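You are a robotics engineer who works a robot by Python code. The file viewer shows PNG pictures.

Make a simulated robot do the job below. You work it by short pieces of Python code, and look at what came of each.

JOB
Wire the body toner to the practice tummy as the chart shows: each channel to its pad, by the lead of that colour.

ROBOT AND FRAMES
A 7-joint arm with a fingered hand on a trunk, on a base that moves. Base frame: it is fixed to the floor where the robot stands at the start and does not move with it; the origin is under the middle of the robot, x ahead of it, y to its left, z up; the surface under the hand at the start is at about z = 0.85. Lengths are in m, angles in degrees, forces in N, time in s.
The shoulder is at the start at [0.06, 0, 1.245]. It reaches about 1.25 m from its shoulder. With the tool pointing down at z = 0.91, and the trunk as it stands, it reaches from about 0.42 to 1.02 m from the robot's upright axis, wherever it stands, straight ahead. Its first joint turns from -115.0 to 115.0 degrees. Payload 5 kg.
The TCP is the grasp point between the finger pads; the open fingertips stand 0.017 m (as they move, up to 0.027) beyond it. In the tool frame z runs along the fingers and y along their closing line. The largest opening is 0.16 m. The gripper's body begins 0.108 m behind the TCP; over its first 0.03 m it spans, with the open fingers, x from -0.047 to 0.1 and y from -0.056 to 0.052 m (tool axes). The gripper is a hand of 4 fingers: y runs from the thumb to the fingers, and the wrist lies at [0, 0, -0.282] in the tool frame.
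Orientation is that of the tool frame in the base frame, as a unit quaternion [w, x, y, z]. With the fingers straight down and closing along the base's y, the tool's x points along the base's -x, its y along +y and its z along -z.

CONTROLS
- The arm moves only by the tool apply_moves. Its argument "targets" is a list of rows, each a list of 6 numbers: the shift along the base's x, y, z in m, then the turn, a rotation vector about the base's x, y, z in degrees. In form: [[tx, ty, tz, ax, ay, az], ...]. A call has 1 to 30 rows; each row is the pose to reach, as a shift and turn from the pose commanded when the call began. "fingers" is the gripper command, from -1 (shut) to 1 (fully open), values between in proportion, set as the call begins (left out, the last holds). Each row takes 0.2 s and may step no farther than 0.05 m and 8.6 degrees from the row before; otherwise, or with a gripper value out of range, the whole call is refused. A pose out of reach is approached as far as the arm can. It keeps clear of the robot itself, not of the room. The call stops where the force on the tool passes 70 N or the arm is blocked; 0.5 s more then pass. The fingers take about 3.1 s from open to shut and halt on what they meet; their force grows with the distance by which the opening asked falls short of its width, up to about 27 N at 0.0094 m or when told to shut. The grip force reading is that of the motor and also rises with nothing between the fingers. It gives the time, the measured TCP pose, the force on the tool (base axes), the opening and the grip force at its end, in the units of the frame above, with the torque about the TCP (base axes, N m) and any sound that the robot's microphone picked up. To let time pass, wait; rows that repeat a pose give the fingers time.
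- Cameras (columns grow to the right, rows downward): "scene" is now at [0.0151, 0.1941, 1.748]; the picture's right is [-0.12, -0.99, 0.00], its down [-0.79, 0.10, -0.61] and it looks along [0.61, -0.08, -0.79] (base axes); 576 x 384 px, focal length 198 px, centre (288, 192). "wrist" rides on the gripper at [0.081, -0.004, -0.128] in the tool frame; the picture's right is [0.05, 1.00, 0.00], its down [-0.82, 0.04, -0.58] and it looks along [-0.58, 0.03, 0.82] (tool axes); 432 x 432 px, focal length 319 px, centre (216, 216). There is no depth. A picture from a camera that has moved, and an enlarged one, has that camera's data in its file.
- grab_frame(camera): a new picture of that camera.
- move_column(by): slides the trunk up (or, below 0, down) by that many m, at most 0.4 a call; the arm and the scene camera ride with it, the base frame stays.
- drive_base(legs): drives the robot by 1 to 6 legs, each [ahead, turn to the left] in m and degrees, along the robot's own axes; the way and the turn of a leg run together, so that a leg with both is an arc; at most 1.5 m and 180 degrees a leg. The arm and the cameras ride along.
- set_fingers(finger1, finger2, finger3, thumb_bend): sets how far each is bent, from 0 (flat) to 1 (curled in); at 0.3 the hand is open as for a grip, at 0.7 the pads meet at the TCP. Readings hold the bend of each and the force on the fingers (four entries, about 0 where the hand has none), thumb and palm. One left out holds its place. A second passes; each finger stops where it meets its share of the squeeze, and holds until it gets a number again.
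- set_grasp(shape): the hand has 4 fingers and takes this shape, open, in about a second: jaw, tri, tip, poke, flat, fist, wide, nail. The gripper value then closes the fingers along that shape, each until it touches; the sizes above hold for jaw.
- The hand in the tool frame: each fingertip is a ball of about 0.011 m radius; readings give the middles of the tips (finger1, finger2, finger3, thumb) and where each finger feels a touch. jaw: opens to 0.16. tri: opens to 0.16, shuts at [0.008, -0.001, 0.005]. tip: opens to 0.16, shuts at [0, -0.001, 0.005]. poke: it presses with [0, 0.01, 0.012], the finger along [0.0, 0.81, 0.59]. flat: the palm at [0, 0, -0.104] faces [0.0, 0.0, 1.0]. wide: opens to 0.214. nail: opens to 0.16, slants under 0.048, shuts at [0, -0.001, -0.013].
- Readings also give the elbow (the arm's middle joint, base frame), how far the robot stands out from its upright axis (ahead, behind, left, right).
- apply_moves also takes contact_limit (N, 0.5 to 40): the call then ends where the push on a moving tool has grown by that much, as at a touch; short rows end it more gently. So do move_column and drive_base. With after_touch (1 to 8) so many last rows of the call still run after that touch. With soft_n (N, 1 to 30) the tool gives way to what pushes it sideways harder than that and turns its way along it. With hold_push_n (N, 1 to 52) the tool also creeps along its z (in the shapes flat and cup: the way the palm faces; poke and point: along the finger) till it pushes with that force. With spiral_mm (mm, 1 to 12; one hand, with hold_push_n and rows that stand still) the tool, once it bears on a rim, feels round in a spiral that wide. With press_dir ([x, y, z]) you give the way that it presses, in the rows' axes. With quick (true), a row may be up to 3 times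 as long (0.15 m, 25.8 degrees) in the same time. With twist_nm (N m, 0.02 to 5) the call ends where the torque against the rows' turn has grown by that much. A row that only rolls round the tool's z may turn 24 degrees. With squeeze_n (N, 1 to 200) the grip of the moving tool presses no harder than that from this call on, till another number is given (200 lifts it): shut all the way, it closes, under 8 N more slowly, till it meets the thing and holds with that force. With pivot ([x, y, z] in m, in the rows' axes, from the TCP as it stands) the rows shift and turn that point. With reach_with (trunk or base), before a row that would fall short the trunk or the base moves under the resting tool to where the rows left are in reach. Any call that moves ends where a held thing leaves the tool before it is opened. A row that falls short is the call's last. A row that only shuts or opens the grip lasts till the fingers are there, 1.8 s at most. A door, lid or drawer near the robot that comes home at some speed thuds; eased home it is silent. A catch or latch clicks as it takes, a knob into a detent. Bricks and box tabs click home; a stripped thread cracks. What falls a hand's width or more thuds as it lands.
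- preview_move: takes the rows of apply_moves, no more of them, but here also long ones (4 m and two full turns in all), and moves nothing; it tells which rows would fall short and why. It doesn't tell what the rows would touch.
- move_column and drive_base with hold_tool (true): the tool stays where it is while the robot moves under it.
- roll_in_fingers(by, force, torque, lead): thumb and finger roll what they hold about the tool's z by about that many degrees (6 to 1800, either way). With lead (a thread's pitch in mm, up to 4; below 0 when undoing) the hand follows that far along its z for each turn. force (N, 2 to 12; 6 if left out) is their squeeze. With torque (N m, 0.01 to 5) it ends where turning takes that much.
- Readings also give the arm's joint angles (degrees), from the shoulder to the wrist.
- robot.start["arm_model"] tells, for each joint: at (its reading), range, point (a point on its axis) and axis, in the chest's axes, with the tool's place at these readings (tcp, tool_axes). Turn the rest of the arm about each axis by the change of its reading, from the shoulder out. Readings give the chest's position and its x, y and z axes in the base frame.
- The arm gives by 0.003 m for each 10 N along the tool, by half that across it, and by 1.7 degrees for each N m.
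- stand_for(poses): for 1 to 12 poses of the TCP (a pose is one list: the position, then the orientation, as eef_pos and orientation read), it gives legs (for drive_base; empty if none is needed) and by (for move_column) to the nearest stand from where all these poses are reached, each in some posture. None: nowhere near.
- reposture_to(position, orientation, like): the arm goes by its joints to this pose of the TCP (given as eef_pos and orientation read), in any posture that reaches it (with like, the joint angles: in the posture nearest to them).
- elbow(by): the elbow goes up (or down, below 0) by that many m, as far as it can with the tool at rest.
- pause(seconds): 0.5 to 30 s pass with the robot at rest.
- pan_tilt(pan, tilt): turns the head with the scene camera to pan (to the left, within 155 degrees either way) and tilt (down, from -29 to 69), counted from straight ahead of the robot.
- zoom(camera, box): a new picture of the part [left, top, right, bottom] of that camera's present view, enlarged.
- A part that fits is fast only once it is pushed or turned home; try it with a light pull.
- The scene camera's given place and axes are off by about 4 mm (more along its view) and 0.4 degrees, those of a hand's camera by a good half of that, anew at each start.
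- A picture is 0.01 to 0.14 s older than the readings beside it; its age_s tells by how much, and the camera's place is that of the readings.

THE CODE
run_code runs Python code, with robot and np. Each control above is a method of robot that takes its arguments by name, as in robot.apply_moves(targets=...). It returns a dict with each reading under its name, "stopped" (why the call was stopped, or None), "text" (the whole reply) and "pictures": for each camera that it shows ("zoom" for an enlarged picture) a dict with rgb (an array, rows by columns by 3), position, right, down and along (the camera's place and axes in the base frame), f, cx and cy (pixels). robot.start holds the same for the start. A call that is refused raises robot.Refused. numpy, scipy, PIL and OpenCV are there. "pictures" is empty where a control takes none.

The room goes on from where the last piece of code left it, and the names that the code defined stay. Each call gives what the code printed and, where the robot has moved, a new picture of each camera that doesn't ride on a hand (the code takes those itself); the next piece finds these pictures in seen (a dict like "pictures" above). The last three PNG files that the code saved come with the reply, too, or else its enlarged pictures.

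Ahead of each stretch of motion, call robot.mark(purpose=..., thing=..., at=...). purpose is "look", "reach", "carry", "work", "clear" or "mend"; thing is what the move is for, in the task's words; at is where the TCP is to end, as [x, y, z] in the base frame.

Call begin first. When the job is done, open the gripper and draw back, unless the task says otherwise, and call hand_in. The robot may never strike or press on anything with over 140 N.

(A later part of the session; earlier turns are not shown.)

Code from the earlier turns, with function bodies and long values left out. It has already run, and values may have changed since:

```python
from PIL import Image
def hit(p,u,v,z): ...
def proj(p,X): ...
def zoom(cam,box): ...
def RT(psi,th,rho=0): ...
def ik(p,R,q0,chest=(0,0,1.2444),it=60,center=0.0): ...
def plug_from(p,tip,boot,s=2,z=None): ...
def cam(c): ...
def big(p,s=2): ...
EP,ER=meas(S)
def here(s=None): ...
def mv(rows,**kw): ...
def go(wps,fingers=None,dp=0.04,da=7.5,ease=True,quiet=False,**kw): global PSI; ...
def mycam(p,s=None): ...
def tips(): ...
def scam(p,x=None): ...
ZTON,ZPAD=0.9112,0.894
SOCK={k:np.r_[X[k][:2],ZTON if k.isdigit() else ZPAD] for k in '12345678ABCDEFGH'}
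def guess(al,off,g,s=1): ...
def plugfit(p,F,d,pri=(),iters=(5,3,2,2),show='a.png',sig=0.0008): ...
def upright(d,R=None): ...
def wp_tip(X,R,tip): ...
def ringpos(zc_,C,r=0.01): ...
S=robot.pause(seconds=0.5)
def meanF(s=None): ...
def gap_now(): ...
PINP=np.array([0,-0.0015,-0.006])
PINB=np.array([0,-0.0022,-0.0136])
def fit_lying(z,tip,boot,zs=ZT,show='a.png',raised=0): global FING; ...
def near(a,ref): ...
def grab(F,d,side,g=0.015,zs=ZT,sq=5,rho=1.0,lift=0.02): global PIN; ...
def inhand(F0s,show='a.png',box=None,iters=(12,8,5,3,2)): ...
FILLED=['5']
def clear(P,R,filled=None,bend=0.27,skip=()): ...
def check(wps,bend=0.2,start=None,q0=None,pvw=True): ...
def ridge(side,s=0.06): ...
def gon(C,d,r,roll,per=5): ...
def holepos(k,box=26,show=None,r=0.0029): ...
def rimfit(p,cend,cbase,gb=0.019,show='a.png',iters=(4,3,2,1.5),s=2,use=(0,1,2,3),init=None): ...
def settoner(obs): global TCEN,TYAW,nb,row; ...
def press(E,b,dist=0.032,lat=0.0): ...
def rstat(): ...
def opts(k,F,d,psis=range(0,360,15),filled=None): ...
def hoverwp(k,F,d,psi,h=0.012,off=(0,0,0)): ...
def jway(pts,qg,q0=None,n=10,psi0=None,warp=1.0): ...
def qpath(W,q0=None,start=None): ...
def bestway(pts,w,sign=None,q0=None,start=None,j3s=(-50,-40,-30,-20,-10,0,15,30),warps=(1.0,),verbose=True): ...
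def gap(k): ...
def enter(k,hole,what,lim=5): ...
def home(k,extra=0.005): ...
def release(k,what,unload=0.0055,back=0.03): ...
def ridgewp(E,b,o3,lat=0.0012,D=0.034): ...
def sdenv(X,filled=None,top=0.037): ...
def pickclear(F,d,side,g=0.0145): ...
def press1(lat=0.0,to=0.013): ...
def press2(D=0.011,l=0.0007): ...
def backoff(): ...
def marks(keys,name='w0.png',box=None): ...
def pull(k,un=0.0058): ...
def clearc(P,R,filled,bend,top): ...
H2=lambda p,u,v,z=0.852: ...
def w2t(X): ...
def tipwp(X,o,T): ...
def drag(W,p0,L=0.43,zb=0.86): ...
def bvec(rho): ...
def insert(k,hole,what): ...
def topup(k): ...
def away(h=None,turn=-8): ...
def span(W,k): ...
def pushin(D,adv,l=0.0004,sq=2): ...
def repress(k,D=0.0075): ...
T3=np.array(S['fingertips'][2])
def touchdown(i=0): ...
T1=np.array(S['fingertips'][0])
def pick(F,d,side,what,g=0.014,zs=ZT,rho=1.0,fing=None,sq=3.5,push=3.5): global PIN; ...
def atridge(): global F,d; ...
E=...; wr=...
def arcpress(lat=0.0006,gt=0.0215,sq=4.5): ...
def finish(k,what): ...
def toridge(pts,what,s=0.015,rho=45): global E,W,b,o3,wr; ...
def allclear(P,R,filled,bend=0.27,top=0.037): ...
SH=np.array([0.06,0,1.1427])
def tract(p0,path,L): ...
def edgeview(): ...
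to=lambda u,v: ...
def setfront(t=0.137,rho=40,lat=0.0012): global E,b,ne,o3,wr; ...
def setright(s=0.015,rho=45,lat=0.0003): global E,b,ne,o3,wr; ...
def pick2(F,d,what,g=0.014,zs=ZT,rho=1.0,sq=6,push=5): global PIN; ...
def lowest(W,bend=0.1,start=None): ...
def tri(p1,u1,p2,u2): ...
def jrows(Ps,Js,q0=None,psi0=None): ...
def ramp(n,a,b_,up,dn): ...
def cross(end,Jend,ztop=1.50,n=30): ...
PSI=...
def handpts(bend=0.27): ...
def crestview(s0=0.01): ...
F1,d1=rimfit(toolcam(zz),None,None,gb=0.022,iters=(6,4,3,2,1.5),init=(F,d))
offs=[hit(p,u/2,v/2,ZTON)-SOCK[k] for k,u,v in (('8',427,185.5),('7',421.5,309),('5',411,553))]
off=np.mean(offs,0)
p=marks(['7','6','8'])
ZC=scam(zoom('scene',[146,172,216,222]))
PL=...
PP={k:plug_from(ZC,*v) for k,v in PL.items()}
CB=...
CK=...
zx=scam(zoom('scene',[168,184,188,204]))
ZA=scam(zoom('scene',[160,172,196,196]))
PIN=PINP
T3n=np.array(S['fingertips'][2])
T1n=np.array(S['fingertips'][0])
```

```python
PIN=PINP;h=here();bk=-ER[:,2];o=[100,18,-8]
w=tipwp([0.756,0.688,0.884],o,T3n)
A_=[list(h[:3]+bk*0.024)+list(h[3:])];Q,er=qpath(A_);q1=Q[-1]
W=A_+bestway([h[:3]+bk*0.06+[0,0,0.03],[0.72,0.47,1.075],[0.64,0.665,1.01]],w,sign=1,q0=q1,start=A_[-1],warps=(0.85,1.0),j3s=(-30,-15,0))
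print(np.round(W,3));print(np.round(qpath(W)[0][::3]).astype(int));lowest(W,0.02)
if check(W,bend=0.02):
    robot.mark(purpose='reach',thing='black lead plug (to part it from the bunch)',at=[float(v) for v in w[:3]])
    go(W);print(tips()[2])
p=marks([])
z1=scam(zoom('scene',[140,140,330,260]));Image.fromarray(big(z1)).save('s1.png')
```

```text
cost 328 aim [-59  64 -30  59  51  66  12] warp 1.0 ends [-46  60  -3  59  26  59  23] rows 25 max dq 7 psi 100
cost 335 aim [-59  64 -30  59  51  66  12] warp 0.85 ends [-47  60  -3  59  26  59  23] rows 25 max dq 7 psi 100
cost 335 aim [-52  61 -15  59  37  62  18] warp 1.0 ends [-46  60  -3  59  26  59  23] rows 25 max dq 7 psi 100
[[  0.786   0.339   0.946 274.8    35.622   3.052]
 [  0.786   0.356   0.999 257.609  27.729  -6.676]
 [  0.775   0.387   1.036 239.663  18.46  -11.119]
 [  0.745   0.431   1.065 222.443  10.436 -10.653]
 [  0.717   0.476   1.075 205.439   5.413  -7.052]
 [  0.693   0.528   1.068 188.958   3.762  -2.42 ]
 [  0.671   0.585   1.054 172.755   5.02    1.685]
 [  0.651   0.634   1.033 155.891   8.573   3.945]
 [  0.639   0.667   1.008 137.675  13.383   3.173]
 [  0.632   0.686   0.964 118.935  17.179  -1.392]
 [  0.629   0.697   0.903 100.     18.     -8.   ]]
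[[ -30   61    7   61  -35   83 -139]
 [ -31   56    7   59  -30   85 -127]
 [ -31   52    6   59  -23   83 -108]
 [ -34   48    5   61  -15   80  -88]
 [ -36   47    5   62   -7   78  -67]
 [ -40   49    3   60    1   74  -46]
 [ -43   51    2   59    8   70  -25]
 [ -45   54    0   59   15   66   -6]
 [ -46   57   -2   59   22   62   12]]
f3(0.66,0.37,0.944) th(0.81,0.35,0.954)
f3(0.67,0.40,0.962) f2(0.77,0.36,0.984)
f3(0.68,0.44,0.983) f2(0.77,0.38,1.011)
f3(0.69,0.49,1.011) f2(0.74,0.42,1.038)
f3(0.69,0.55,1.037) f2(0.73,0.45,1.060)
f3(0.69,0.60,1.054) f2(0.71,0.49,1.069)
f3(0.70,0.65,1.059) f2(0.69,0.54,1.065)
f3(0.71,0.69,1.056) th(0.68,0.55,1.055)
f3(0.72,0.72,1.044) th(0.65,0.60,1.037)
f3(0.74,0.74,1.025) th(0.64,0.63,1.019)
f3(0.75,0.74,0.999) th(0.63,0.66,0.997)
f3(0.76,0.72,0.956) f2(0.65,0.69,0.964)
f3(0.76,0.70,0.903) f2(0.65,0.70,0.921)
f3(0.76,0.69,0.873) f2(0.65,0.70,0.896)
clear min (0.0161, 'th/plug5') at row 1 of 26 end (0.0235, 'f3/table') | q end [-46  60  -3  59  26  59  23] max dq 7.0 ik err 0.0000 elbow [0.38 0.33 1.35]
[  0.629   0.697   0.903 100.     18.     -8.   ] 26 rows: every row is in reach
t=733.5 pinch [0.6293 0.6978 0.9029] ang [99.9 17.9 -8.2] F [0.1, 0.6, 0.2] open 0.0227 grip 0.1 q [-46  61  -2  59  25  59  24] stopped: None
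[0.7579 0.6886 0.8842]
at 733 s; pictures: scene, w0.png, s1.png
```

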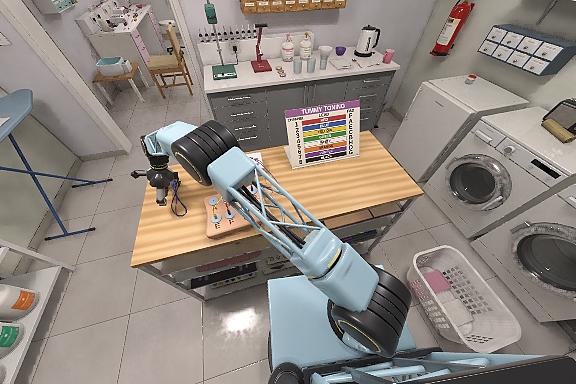

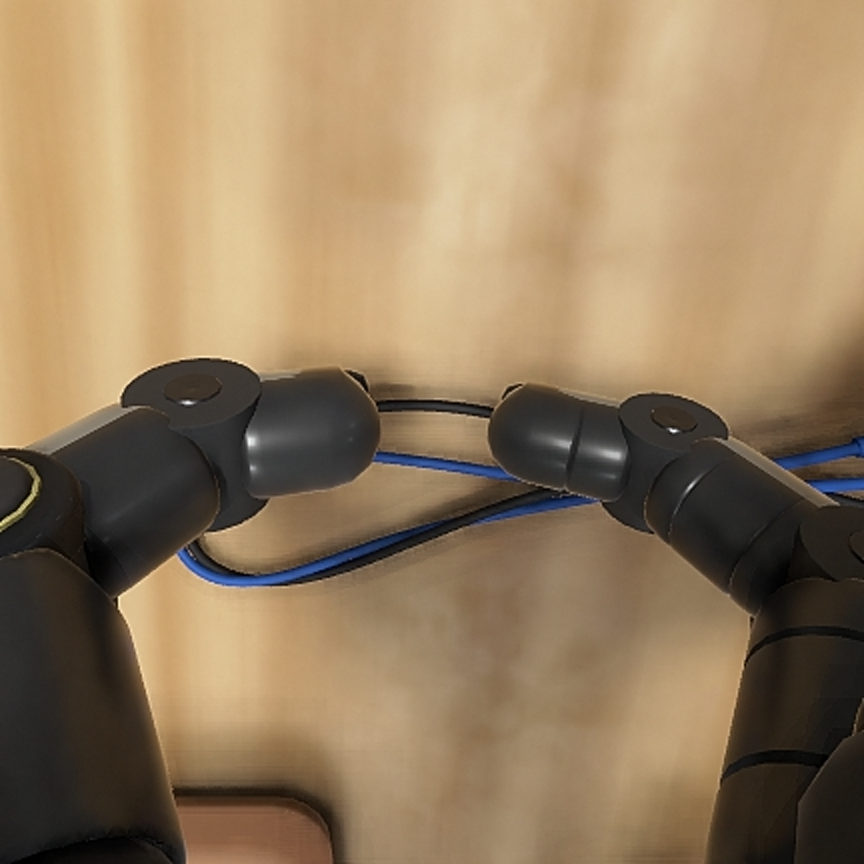

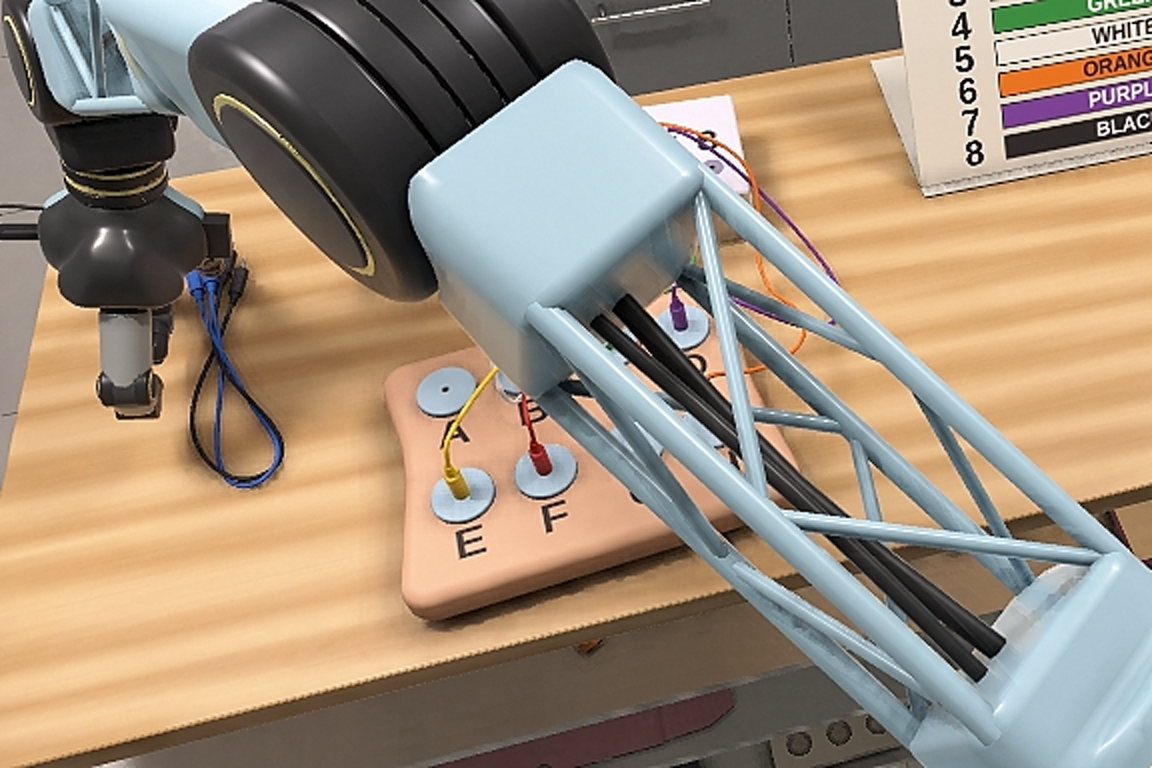

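```python
import inspect
from PIL import Image
w=cam('wrist'); Image.fromarray(w['rgb']).resize((864,864),Image.LANCZOS).save('a.png')
s=cam('scene'); 
print(tips(), here())
c=[proj(s,np.array(p)) for p in ([0.5,0.8,0.85],[0.9,0.55,0.85],[0.9,0.8,0.85],[0.5,0.5,0.85])]
print(c)
```

```text
[[0.7497 0.7446 0.9028]
 [0.6531 0.7001 0.905 ]
 [0.7579 0.6886 0.8842]
 [0.6092 0.6921 0.9134]] [ 0.6293  0.6978  0.9029 99.9041 17.9193 -8.2232]
[array([139.1711, 229.6455]), array([207.9194, 162.3376]), array([162.7739, 166.0922]), array([208.308 , 222.3581])]
at 733 s; pictures: a.png
```

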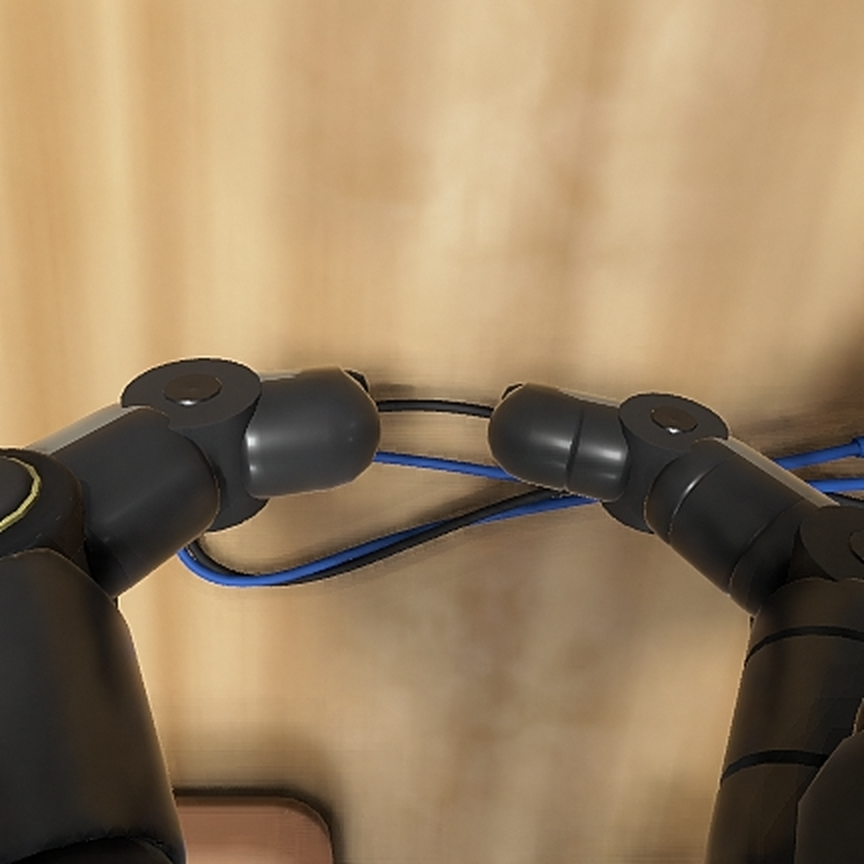

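```python
z=zoom('scene',[140,155,230,235]); Image.fromarray(big(z,2)).save('a.png'); print(z['rgb'].shape)
print(proj(scam(z),tips()[2])*2, proj(scam(z),np.array([0.775,0.677,0.855]))*2)
```

```text
(384, 576, 3)
[474.7994 244.4931] [527.0327 254.3918]
at 733 s; pictures: a.png
```

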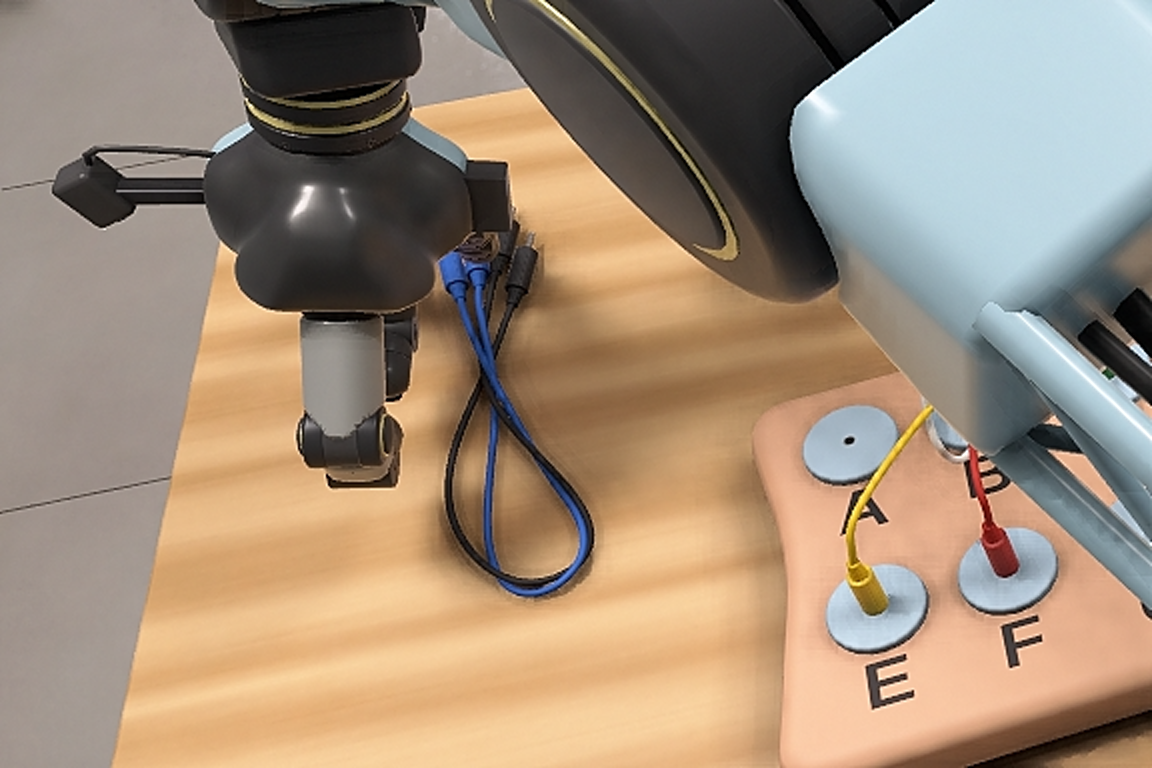

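```python
robot.mark(purpose='reach',thing='right plug of the black lead (to slide it clear of the others)',at=[0.626,0.699,0.882])
t=tips()[2]; dl=np.array([0.7555,0.6885,0.864])-t
mv([[dl[0]*min(1,k/3),dl[1]*min(1,k/3),dl[2]*k/7] for k in range(1,8)],contact_limit=1.2)
print(tips()[2],S['finger forces'],S.get('touch'),S['stopped'],S['force'] if 'force' in S else '')
z=zoom('scene',[160,170,200,200]); Image.fromarray(big(z,2)).save('a.png')
```

```text
[0.7564 0.6889 0.8672] [0.0, 0.0, 0.5, 0.0, 0.1, 0.0] [None, None, [-0.0374, 0.1246, -0.0114], None] stopped in row 7: the force on the tool changed by as much as was asked; the commanded pose now lies on the row's line, as far along as the tool got
at 736 s; pictures: scene, a.png
```

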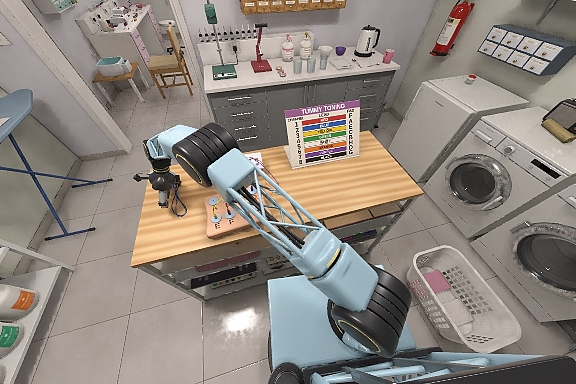

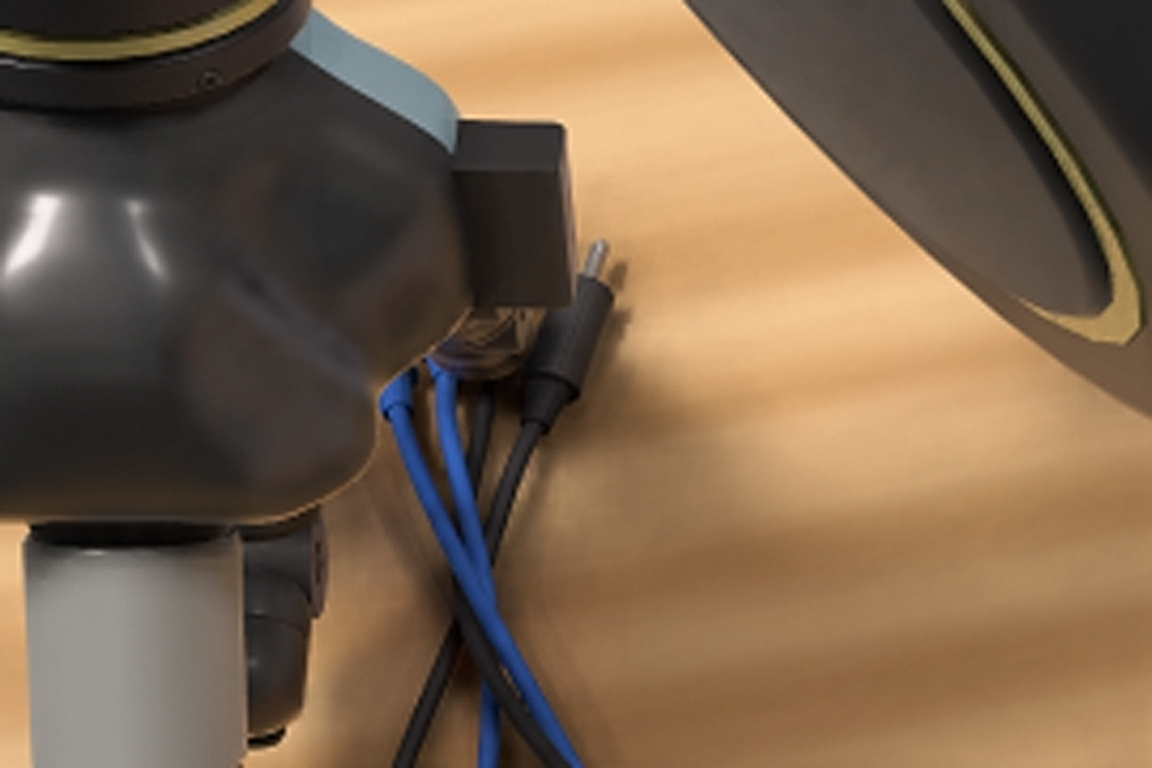

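```python
robot.mark(purpose='work',thing='right plug of the black lead (slide it clear of the others)',at=[0.60,0.625,0.882])
W=[tipwp(X,o,T3n) for X in ([0.7555,0.678,0.8650],[0.752,0.662,0.8630],[0.744,0.643,0.8626],[0.729,0.617,0.8626])]
print(check(W,bend=0.2))
go(W,dp=0.012,contact_limit=6)
print(tips()[2],S['finger forces'],S.get('touch'))
z=zoom('scene',[160,170,220,220]); Image.fromarray(big(z,2)).save('a.png')
```

```text
clear min (-0.007, 'f3/table') at row 2 of 2 end (-0.007, 'f3/table') | q end [-43  54  -1  76  27  50  16] max dq 9.0 ik err 0.0000 elbow [0.37 0.29 1.41]
[  0.602   0.626   0.881 100.     18.     -8.   ] 2 rows: every row is in reach
False
t=739.5 pinch [0.6008 0.625  0.8814] ang [99.9 17.9 -8.1] F [0.1, 0.0, 0.5] open 0.0225 grip 0.1 q [-43  54   0  77  26  50  17] stopped: None
   > touch: [-, -, [-0.0358, 0.112, -0.0132], -]
[0.7285 0.6161 0.8618] [0.1, 0.1, 0.5, 0.0, 0.0, 0.0] [None, None, [-0.0358, 0.112, -0.0132], None]
at 740 s; pictures: scene, a.png
```

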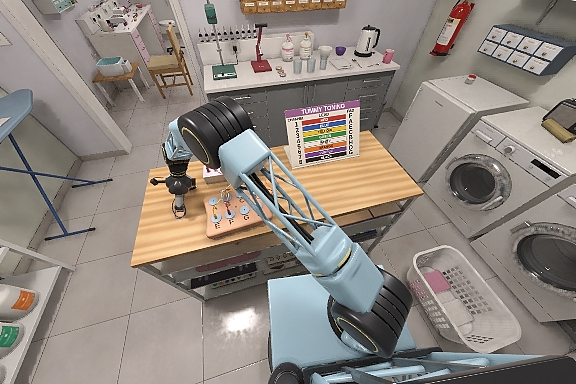

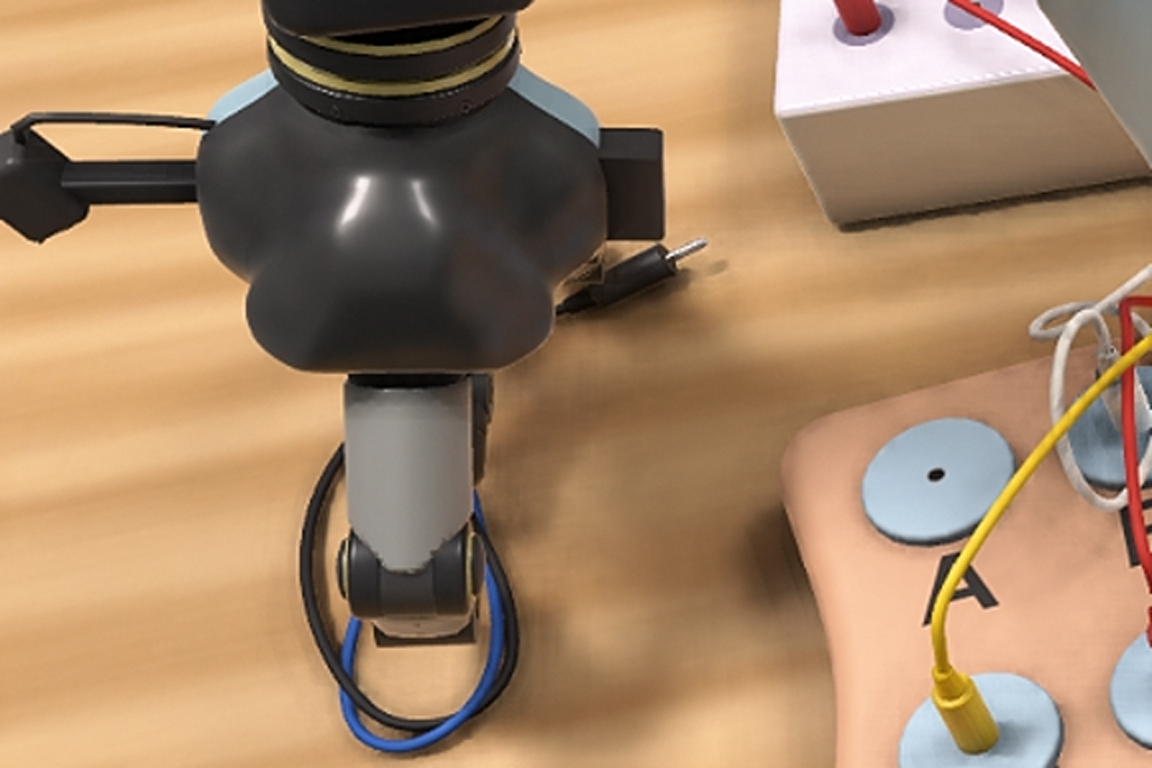

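```python
zs_=scam(z)
print(hit(zs_,706/2,243/2,0.856),hit(zs_,668/2,258/2,0.856),hit(zs_,597/2,293/2,0.856),hit(zs_,560/2,311/2,0.854))
w=cam('wrist'); Image.fromarray(w['rgb']).resize((864,864),Image.LANCZOS).save('a.png')
```

```text
[0.7305 0.5736 0.856 ] [0.7253 0.5854 0.856 ] [0.7127 0.6068 0.856 ] [0.708  0.6188 0.854 ]
at 740 s; pictures: a.png
```

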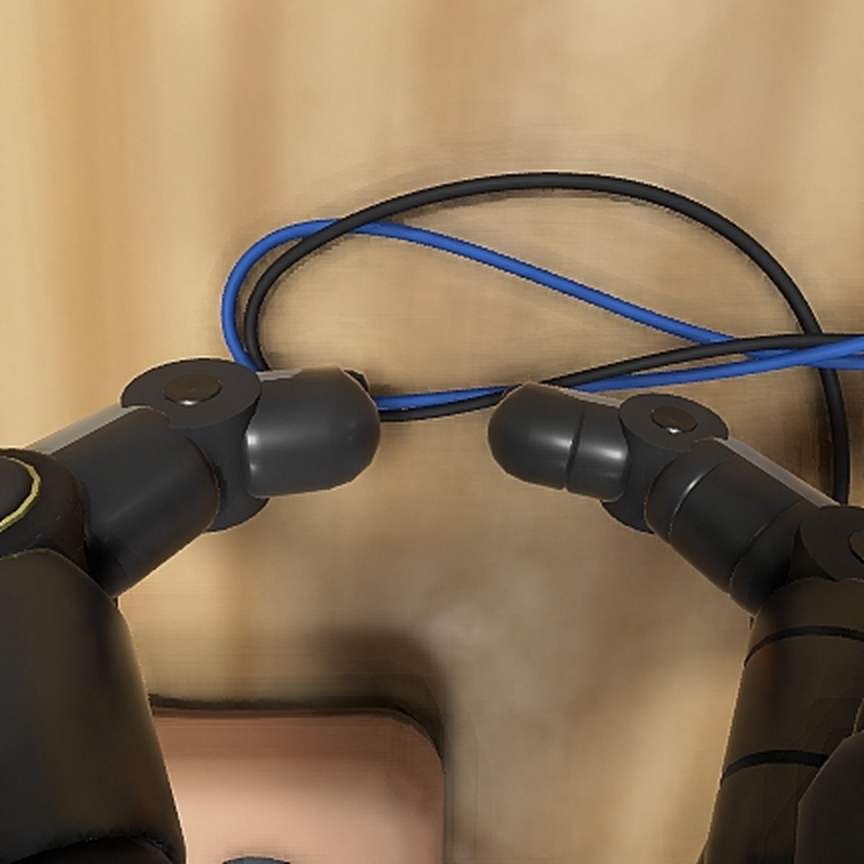

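```python
PIN=PINP
G=np.array([0.722,0.600]);
W=[[0.606,0.626,0.899,101,16,-6],[0.665,0.613,0.906,109,8,-2],[G[0],G[1],0.895,near(122,PSI),0,1]]
print(check(W,bend=0.2))
robot.mark(purpose='reach',thing='right plug of the black lead',at=[0.722,0.600,0.895])
go(W,dp=0.025)
z=mycam(zoom('wrist',[136,96,296,256])); Image.fromarray(big(z,2)).save('a.png')
w=cam('wrist'); Image.fromarray(w['rgb']).resize((864,864),Image.LANCZOS).save('b.png')
z2=zoom('scene',[160,160,220,210]); Image.fromarray(big(z2,2)).save('c.png')
```

```text
clear min (0.0213, 'f3/table') at row 1 of 5 end (0.0319, 'f1/table') | q end [-46  62  -8  55   8  62   6] max dq 6.0 ik err 0.0000 elbow [0.38 0.33 1.34]
[  0.722   0.6     0.895 122.      0.      1.   ] 5 rows: every row is in reach
True
t=742.5 pinch [0.7224 0.5995 0.8951] ang [122.1  -0.1   1. ] F [0.5, 0.0, 0.4] open 0.0225 grip 0.1 q [-46  62  -8  55   8  62   6] stopped: None
at 743 s; pictures: scene, a.png, b.png, c.png
```

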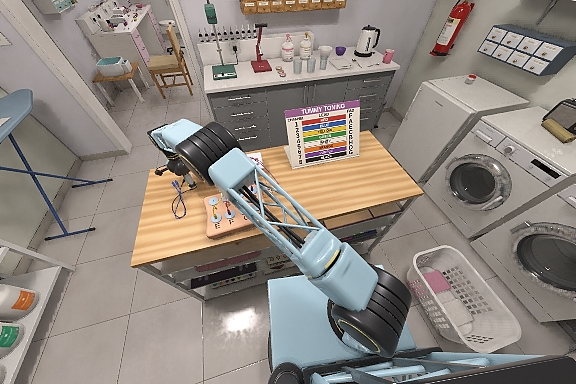

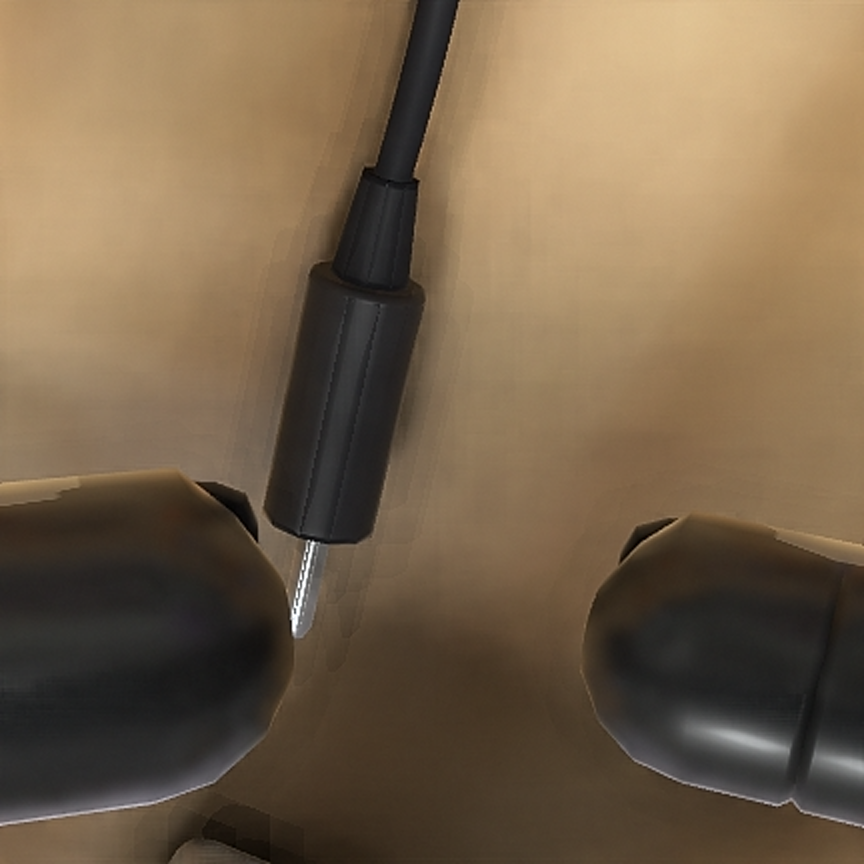

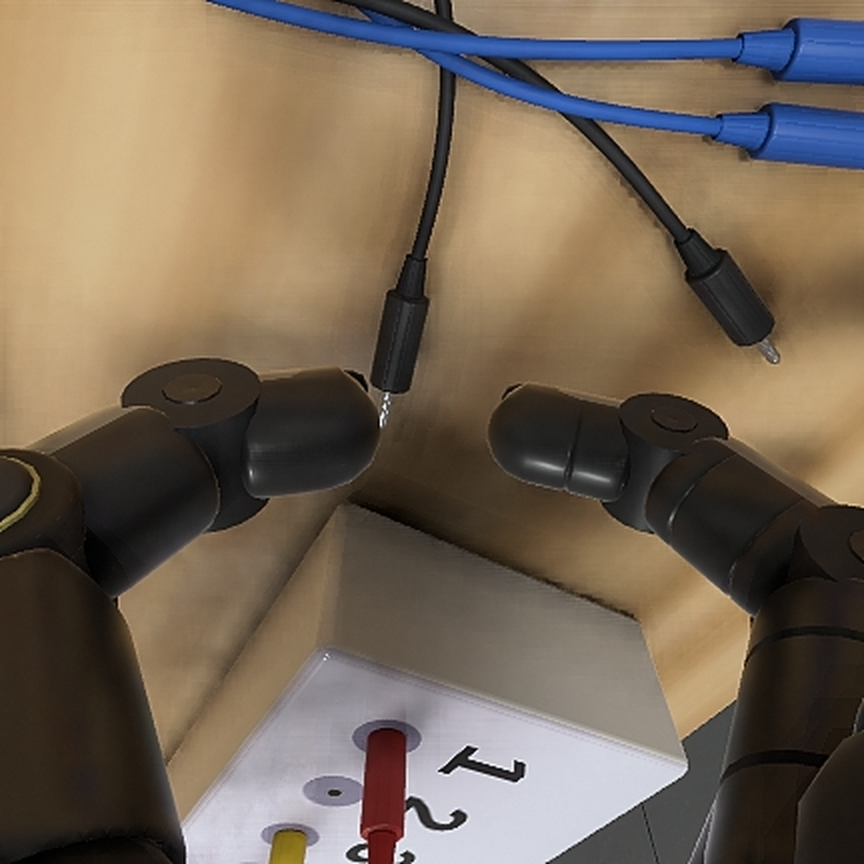

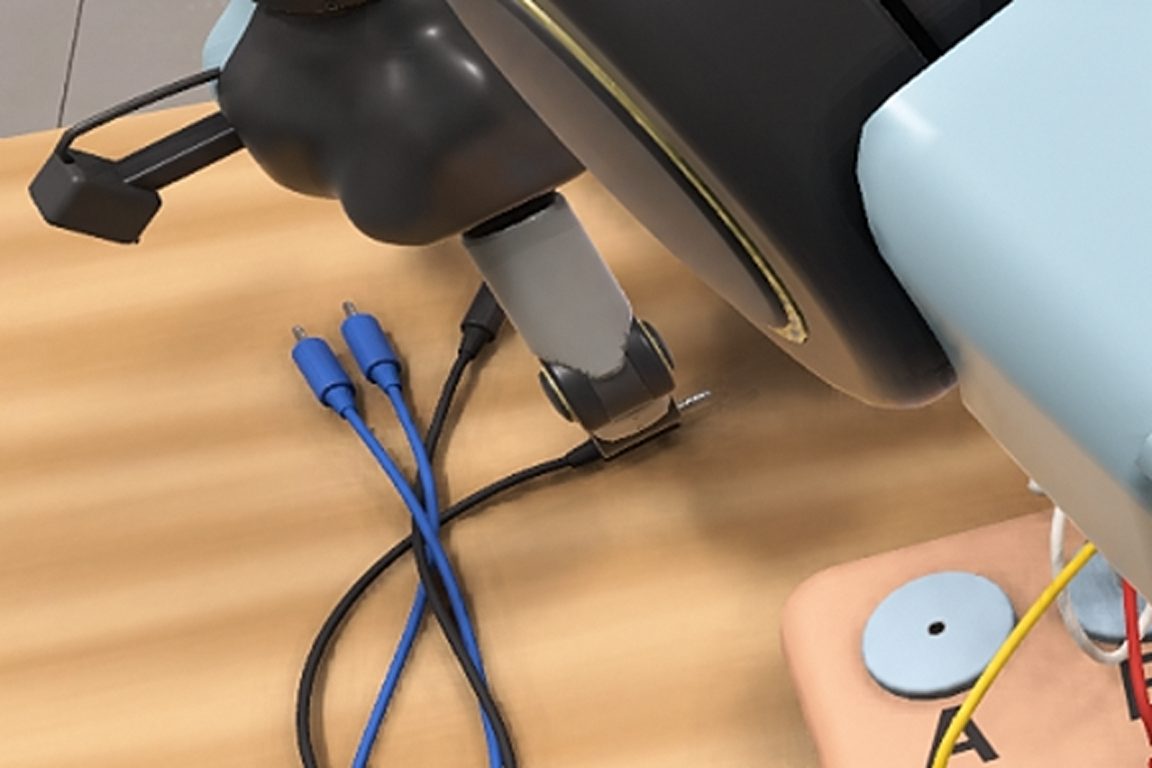

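```python
Fp,dp_,ph=fit_lying(z,(298,636),(392,176))
wc=mycam(w)
BL=plug_from(wc,(776,361),(688,240));print('blackL',BL)
print('blueR boot',hit(wc,718/2,125/2,0.855),'blueL boot',hit(wc,738/2,47/2,0.855))
s2=scam(z2)
for nm,t,b in (('blueL',(297,326),(347,414)),('blueR',(347,303),(392,392))): print(nm,plug_from(s2,t,b))
print(pickclear(Fp,dp_,-1))
G=Fp-dp_*0.014
for ps in (ph-180,ph-185,ph-175):
    R=RT(ps,0,1);P=np.array([G[0],G[1],0.855])-R@PINP
    print(ps,[np.round(P+R@np.array(t),3) for t in S['fingertips']])
```

```text
picked [0.7225 0.581  0.856 ] 293.1 L 0.0535 fit [0.7211 0.5827 0.86  ] 292.3 slope 5.7 e 0.27 n 226
blackL (array([0.7952, 0.6512, 0.856 ]), np.float64(348.73057941804245), np.float64(0.0479745620448004))
blueR boot [0.7467 0.68   0.855 ] blueL boot [0.7382 0.6927 0.855 ]
blueL (array([0.7695, 0.7122, 0.856 ]), np.float64(30.961699990954127), np.float64(0.050577730622698325))
blueR (array([0.7782, 0.6978, 0.856 ]), np.float64(28.796217701249383), np.float64(0.050301451688035424))
[(0.0429, 'th/tummy'), (0.0415, 'f3/toner')]
112.34138675062985 [array([0.82 , 0.671, 0.866]), array([0.737, 0.604, 0.861]), array([0.839, 0.614, 0.861]), array([0.695, 0.587, 0.862])]
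107.34138675062985 [array([0.827, 0.661, 0.866]), array([0.738, 0.602, 0.861]), array([0.84 , 0.603, 0.861]), array([0.695, 0.589, 0.862])]
117.34138675062985 [array([0.813, 0.679, 0.866]), array([0.736, 0.606, 0.861]), array([0.837, 0.624, 0.861]), array([0.696, 0.586, 0.862])]
at 743 s; pictures: a.png
```

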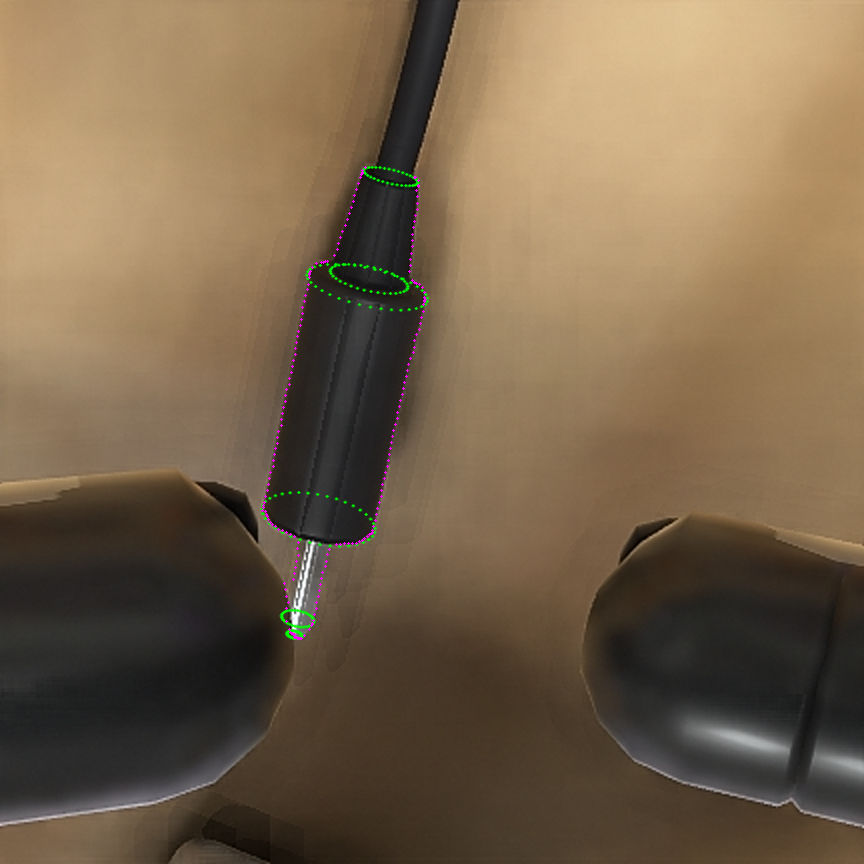

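```python
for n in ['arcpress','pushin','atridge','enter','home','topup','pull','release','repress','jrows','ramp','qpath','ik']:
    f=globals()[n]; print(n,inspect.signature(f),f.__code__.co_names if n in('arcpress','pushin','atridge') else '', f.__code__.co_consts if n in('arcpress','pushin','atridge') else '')
setfront(0.142,50,-0.0027)
G=Fp-dp_*0.014
PIN=PINB; st=[G[0],G[1],0.887,near(ph+180,PSI),0,1]; R=RT(*st[3:]); q0,_=ik(np.array(st[:3])-R@PIN,R,np.array(S['joint angles']),S['chest position'])
print(st,q0,wr,E,b)
W=bestway([[0.69,0.595,0.945],[0.685,0.555,0.965]],wr,1,q0=q0,start=st)
print(check(W,bend=0.1,start=st,q0=q0,pvw=False)); lowest(W,0.1,st)
PIN=PINP
```

```text
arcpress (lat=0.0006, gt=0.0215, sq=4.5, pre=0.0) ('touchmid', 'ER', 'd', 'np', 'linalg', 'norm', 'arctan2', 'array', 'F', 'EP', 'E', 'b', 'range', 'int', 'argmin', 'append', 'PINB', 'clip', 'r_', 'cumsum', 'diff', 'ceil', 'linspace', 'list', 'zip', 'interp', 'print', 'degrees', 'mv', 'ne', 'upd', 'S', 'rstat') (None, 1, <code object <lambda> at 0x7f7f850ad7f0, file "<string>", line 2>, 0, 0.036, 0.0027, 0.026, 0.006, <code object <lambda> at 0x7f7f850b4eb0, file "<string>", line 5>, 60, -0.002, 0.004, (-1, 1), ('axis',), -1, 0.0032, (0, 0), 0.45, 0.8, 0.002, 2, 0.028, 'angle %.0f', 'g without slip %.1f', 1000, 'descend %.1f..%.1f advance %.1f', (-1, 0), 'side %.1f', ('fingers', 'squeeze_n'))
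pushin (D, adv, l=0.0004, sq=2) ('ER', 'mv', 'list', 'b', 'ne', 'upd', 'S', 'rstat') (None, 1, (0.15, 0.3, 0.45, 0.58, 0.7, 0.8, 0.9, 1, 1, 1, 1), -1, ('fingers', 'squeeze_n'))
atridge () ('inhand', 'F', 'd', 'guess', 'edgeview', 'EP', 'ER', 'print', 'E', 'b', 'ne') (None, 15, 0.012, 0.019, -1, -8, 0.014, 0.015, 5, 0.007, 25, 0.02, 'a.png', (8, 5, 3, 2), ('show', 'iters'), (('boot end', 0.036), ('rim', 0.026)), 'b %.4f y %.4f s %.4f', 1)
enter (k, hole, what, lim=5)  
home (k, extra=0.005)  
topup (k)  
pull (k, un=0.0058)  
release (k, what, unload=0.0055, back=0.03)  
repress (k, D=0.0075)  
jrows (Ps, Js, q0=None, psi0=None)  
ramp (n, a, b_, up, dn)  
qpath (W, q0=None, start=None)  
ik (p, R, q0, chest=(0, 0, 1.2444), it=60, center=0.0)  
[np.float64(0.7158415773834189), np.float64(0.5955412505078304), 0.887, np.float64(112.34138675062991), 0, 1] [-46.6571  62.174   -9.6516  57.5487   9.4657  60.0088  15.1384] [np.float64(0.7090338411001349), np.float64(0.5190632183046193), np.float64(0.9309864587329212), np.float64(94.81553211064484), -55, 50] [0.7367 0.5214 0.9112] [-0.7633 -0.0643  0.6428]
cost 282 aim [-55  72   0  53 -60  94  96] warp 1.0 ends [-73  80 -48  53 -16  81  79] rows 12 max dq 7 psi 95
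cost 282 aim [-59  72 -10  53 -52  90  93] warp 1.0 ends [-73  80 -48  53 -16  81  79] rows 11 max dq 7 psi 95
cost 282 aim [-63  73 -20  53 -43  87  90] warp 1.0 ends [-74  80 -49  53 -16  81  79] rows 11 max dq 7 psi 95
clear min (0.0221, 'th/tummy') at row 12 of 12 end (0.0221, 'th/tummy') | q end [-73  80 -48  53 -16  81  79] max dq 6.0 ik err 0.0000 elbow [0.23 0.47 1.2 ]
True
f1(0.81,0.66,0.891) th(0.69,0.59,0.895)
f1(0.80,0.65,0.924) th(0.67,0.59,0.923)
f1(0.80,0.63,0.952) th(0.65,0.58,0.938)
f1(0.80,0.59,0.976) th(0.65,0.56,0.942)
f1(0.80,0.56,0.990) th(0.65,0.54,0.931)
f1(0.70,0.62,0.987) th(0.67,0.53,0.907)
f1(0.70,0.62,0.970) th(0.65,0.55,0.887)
at 743 s; pictures: none, as the robot has not moved
```

```python
PIN=PINB
W=bestway([[0.70,0.585,0.938],[0.693,0.548,0.958]],wr,1,q0=q0,start=st)
print(check(W,bend=0.1,start=st,q0=q0,pvw=False)); lowest(W,0.1,st)
PIN=PINP
ok=pick2(Fp,dp_,'plug of the black lead'); print(ok)
z=zoom('wrist',[136,96,296,256]); Image.fromarray(big(z,2)).save('a.png')
```

```text
cost 277 aim [-55  72   0  53 -60  94  96] warp 1.0 ends [-73  80 -48  53 -16  81  79] rows 12 max dq 6 psi 95
cost 278 aim [-63  73 -20  53 -43  87  90] warp 1.0 ends [-74  80 -49  53 -16  81  78] rows 11 max dq 7 psi 95
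cost 278 aim [-67  75 -30  53 -34  84  87] warp 1.0 ends [-74  80 -49  53 -16  81  78] rows 11 max dq 7 psi 95
clear min (0.0221, 'th/tummy') at row 12 of 12 end (0.0221, 'th/tummy') | q end [-73  80 -48  53 -16  81  79] max dq 6.0 ik err 0.0000 elbow [0.23 0.47 1.2 ]
True
f1(0.81,0.66,0.889) th(0.69,0.59,0.893)
f1(0.81,0.64,0.917) th(0.68,0.58,0.916)
f1(0.81,0.62,0.943) th(0.66,0.58,0.930)
f1(0.81,0.58,0.968) th(0.66,0.56,0.934)
f1(0.81,0.56,0.985) th(0.66,0.54,0.926)
f1(0.70,0.62,0.985) th(0.67,0.53,0.905)
f1(0.70,0.62,0.970) th(0.65,0.55,0.887)
down [0.7158 0.5971 0.8551] [0.1, 0.1, 0.0, 0.0, 1.0, 0.1] [None, None, None, [-0.0004, -0.0239, -0.0008]] True
shut 0.0067 [2.7, 3.9, 3.4, 0.0, 3.8, 0.0] [[0.0305, 0.1131, 0.0041], [0.0004, 0.0048, -0.0104], [-0.0304, 0.1135, 0.0043], [-0.0008, -0.0066, -0.0116]]
0.0067 [0.1, 3.8, 0.1, 0.1, 4.0, 0.0] [None, [0.0001, 0.004, -0.01], None, [-0.0015, -0.0068, -0.0107]]
True
at 749 s; pictures: scene, a.png
```

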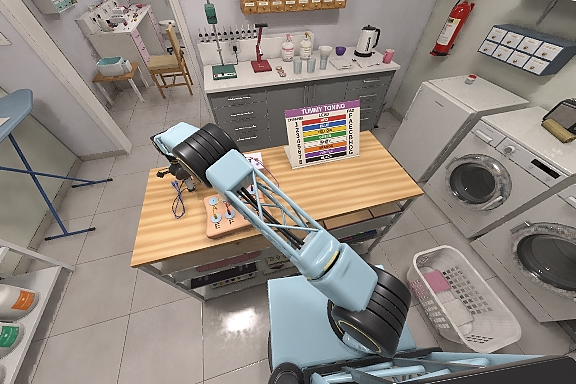

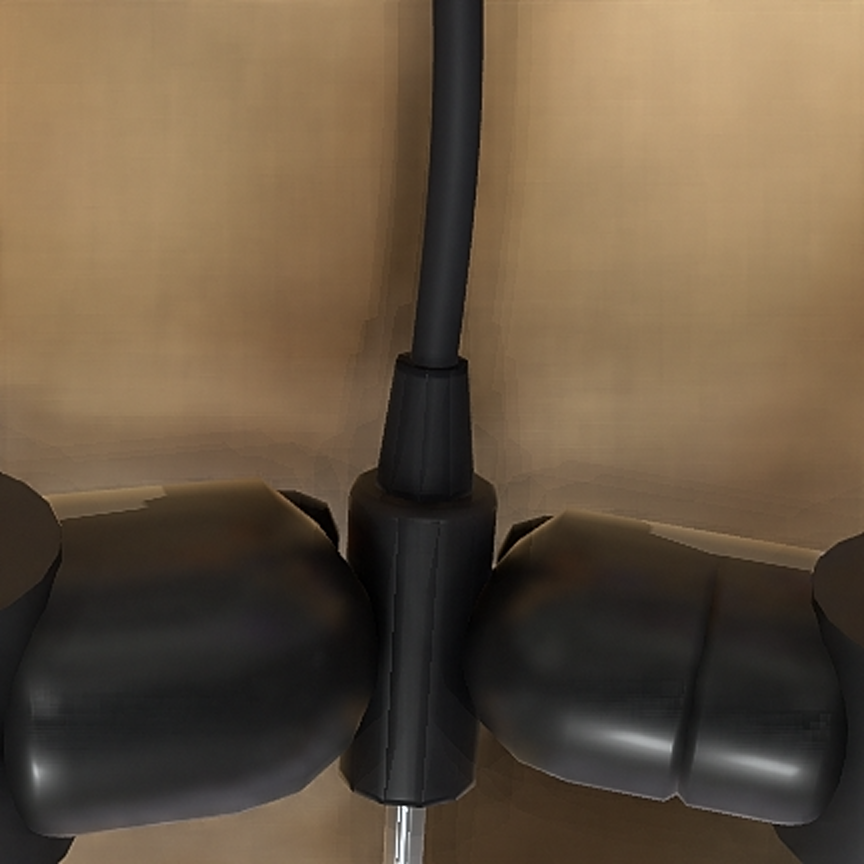

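```python
robot.mark(purpose='carry',thing='plug of the black lead (to seat it in the pinch on the toner edge)',at=[float(v) for v in wr[:3]])
go(W,dp=0.03)
print(S['opening'],S['finger forces'],S.get('touch'))
F,d=guess(3,0.007,0.014,-1); atridge()
```

```text
t=752.2 pinch [0.7088 0.5188 0.932 ] ang [ 94.6 -54.7  49.9] F [0.1, 0.7, -0.2] open 0.0056 grip 5.7 q [-73  80 -47  53 -17  81  79] stopped: None
   > touch: [-, [0.0, 0.0042, -0.0088], -, [0.0005, -0.0071, -0.0094]]
0.0056 [0.1, 4.5, 0.0, 0.0, 4.8, 0.1] [None, [0.0, 0.0042, -0.0088], None, [0.0005, -0.0071, -0.0094]]
face [-0.0143 -0.0018 -0.0089] alpha -6.2 skew 0.4 tip [-0.0282 -0.0017 -0.0104] err 0.27 n 168 axis z at x=0: -0.0074
   ball line: 13.7 mm behind the face, off axis 6.2 mm
lateral -0.0021
boot end b 0.0123 y -0.0020 s -0.0051
rim b 0.0211 y -0.0020 s -0.0003
at 753 s; pictures: scene, a.png, w0.png
```

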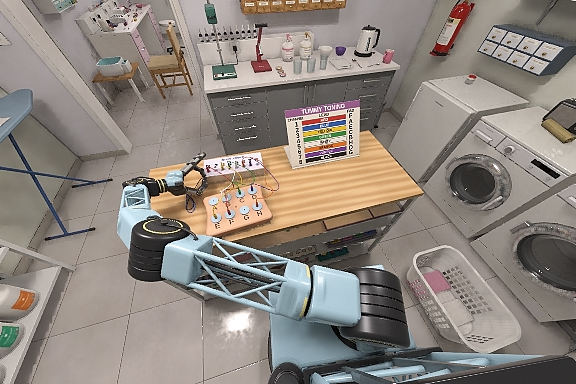

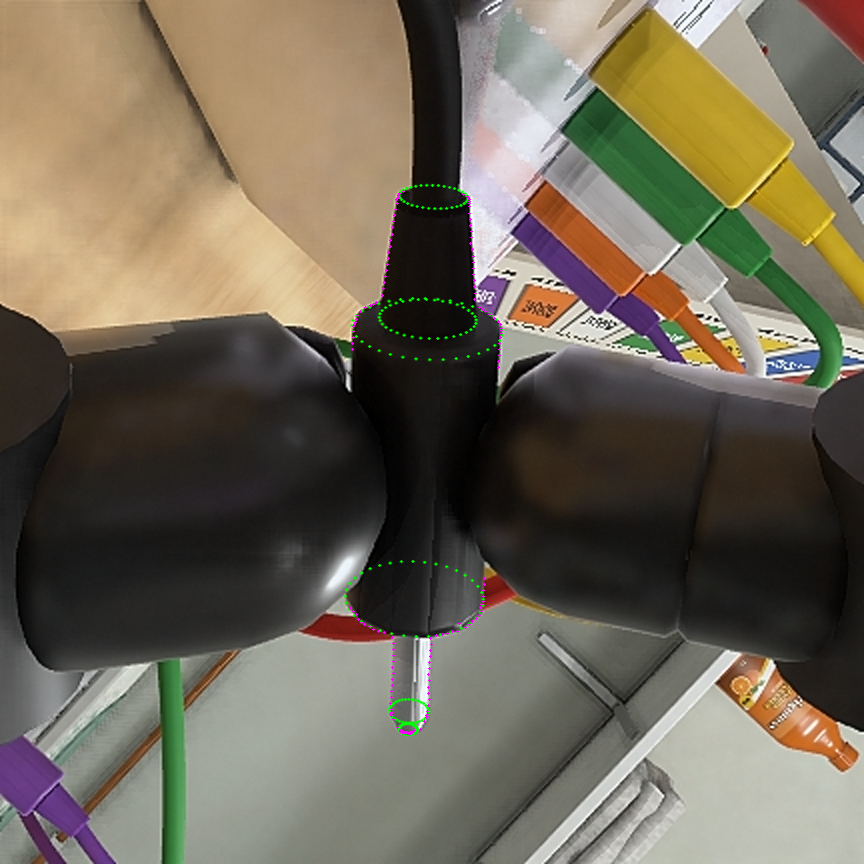

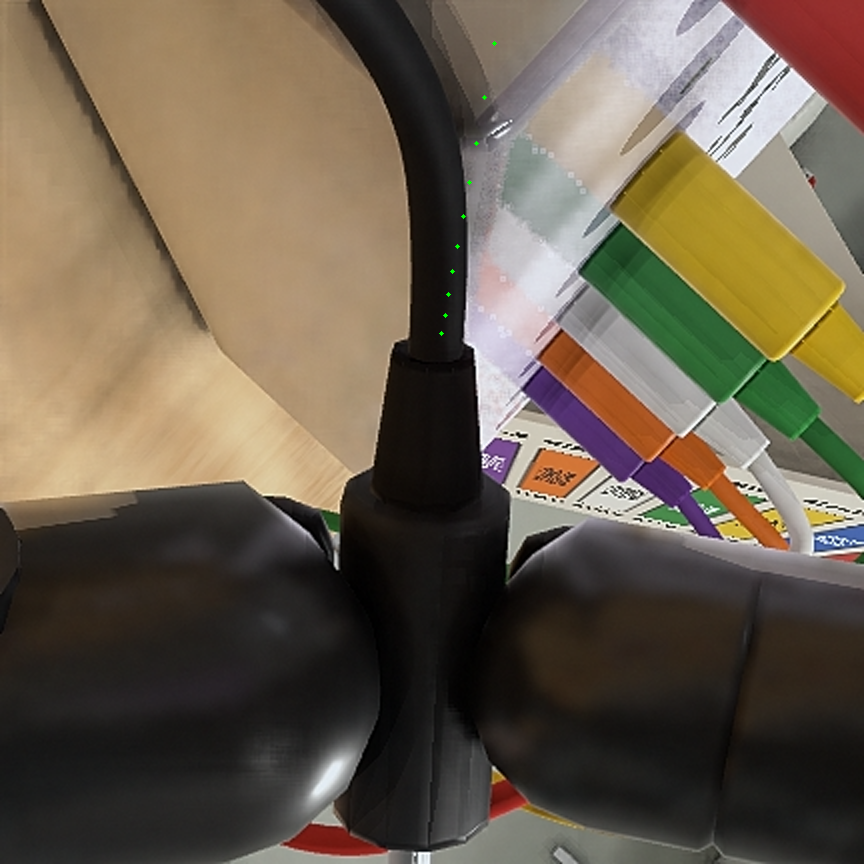

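```python
robot.mark(purpose='work',thing='plug of the black lead (seat it in the pinch on the toner edge)',at=[float(v) for v in E+b*0.007])
arcpress(lat=-0.002,pre=0.0012)
zz=crestview(0.0)
```

```text
angle 61 g without slip 18.0 descend 11.0..24.3 advance 12.0 side -0.0
force b 10.7 y -4.5 lateral -0.0044 from E 0.0112 [None, [0.004, 0.003, -0.004], None, [0.0035, -0.0095, -0.0107]] 0.0043 [0.0, 5.5, 0.0, 0.1, 10.8, 0.1]
at 755 s; pictures: scene, b.png
```

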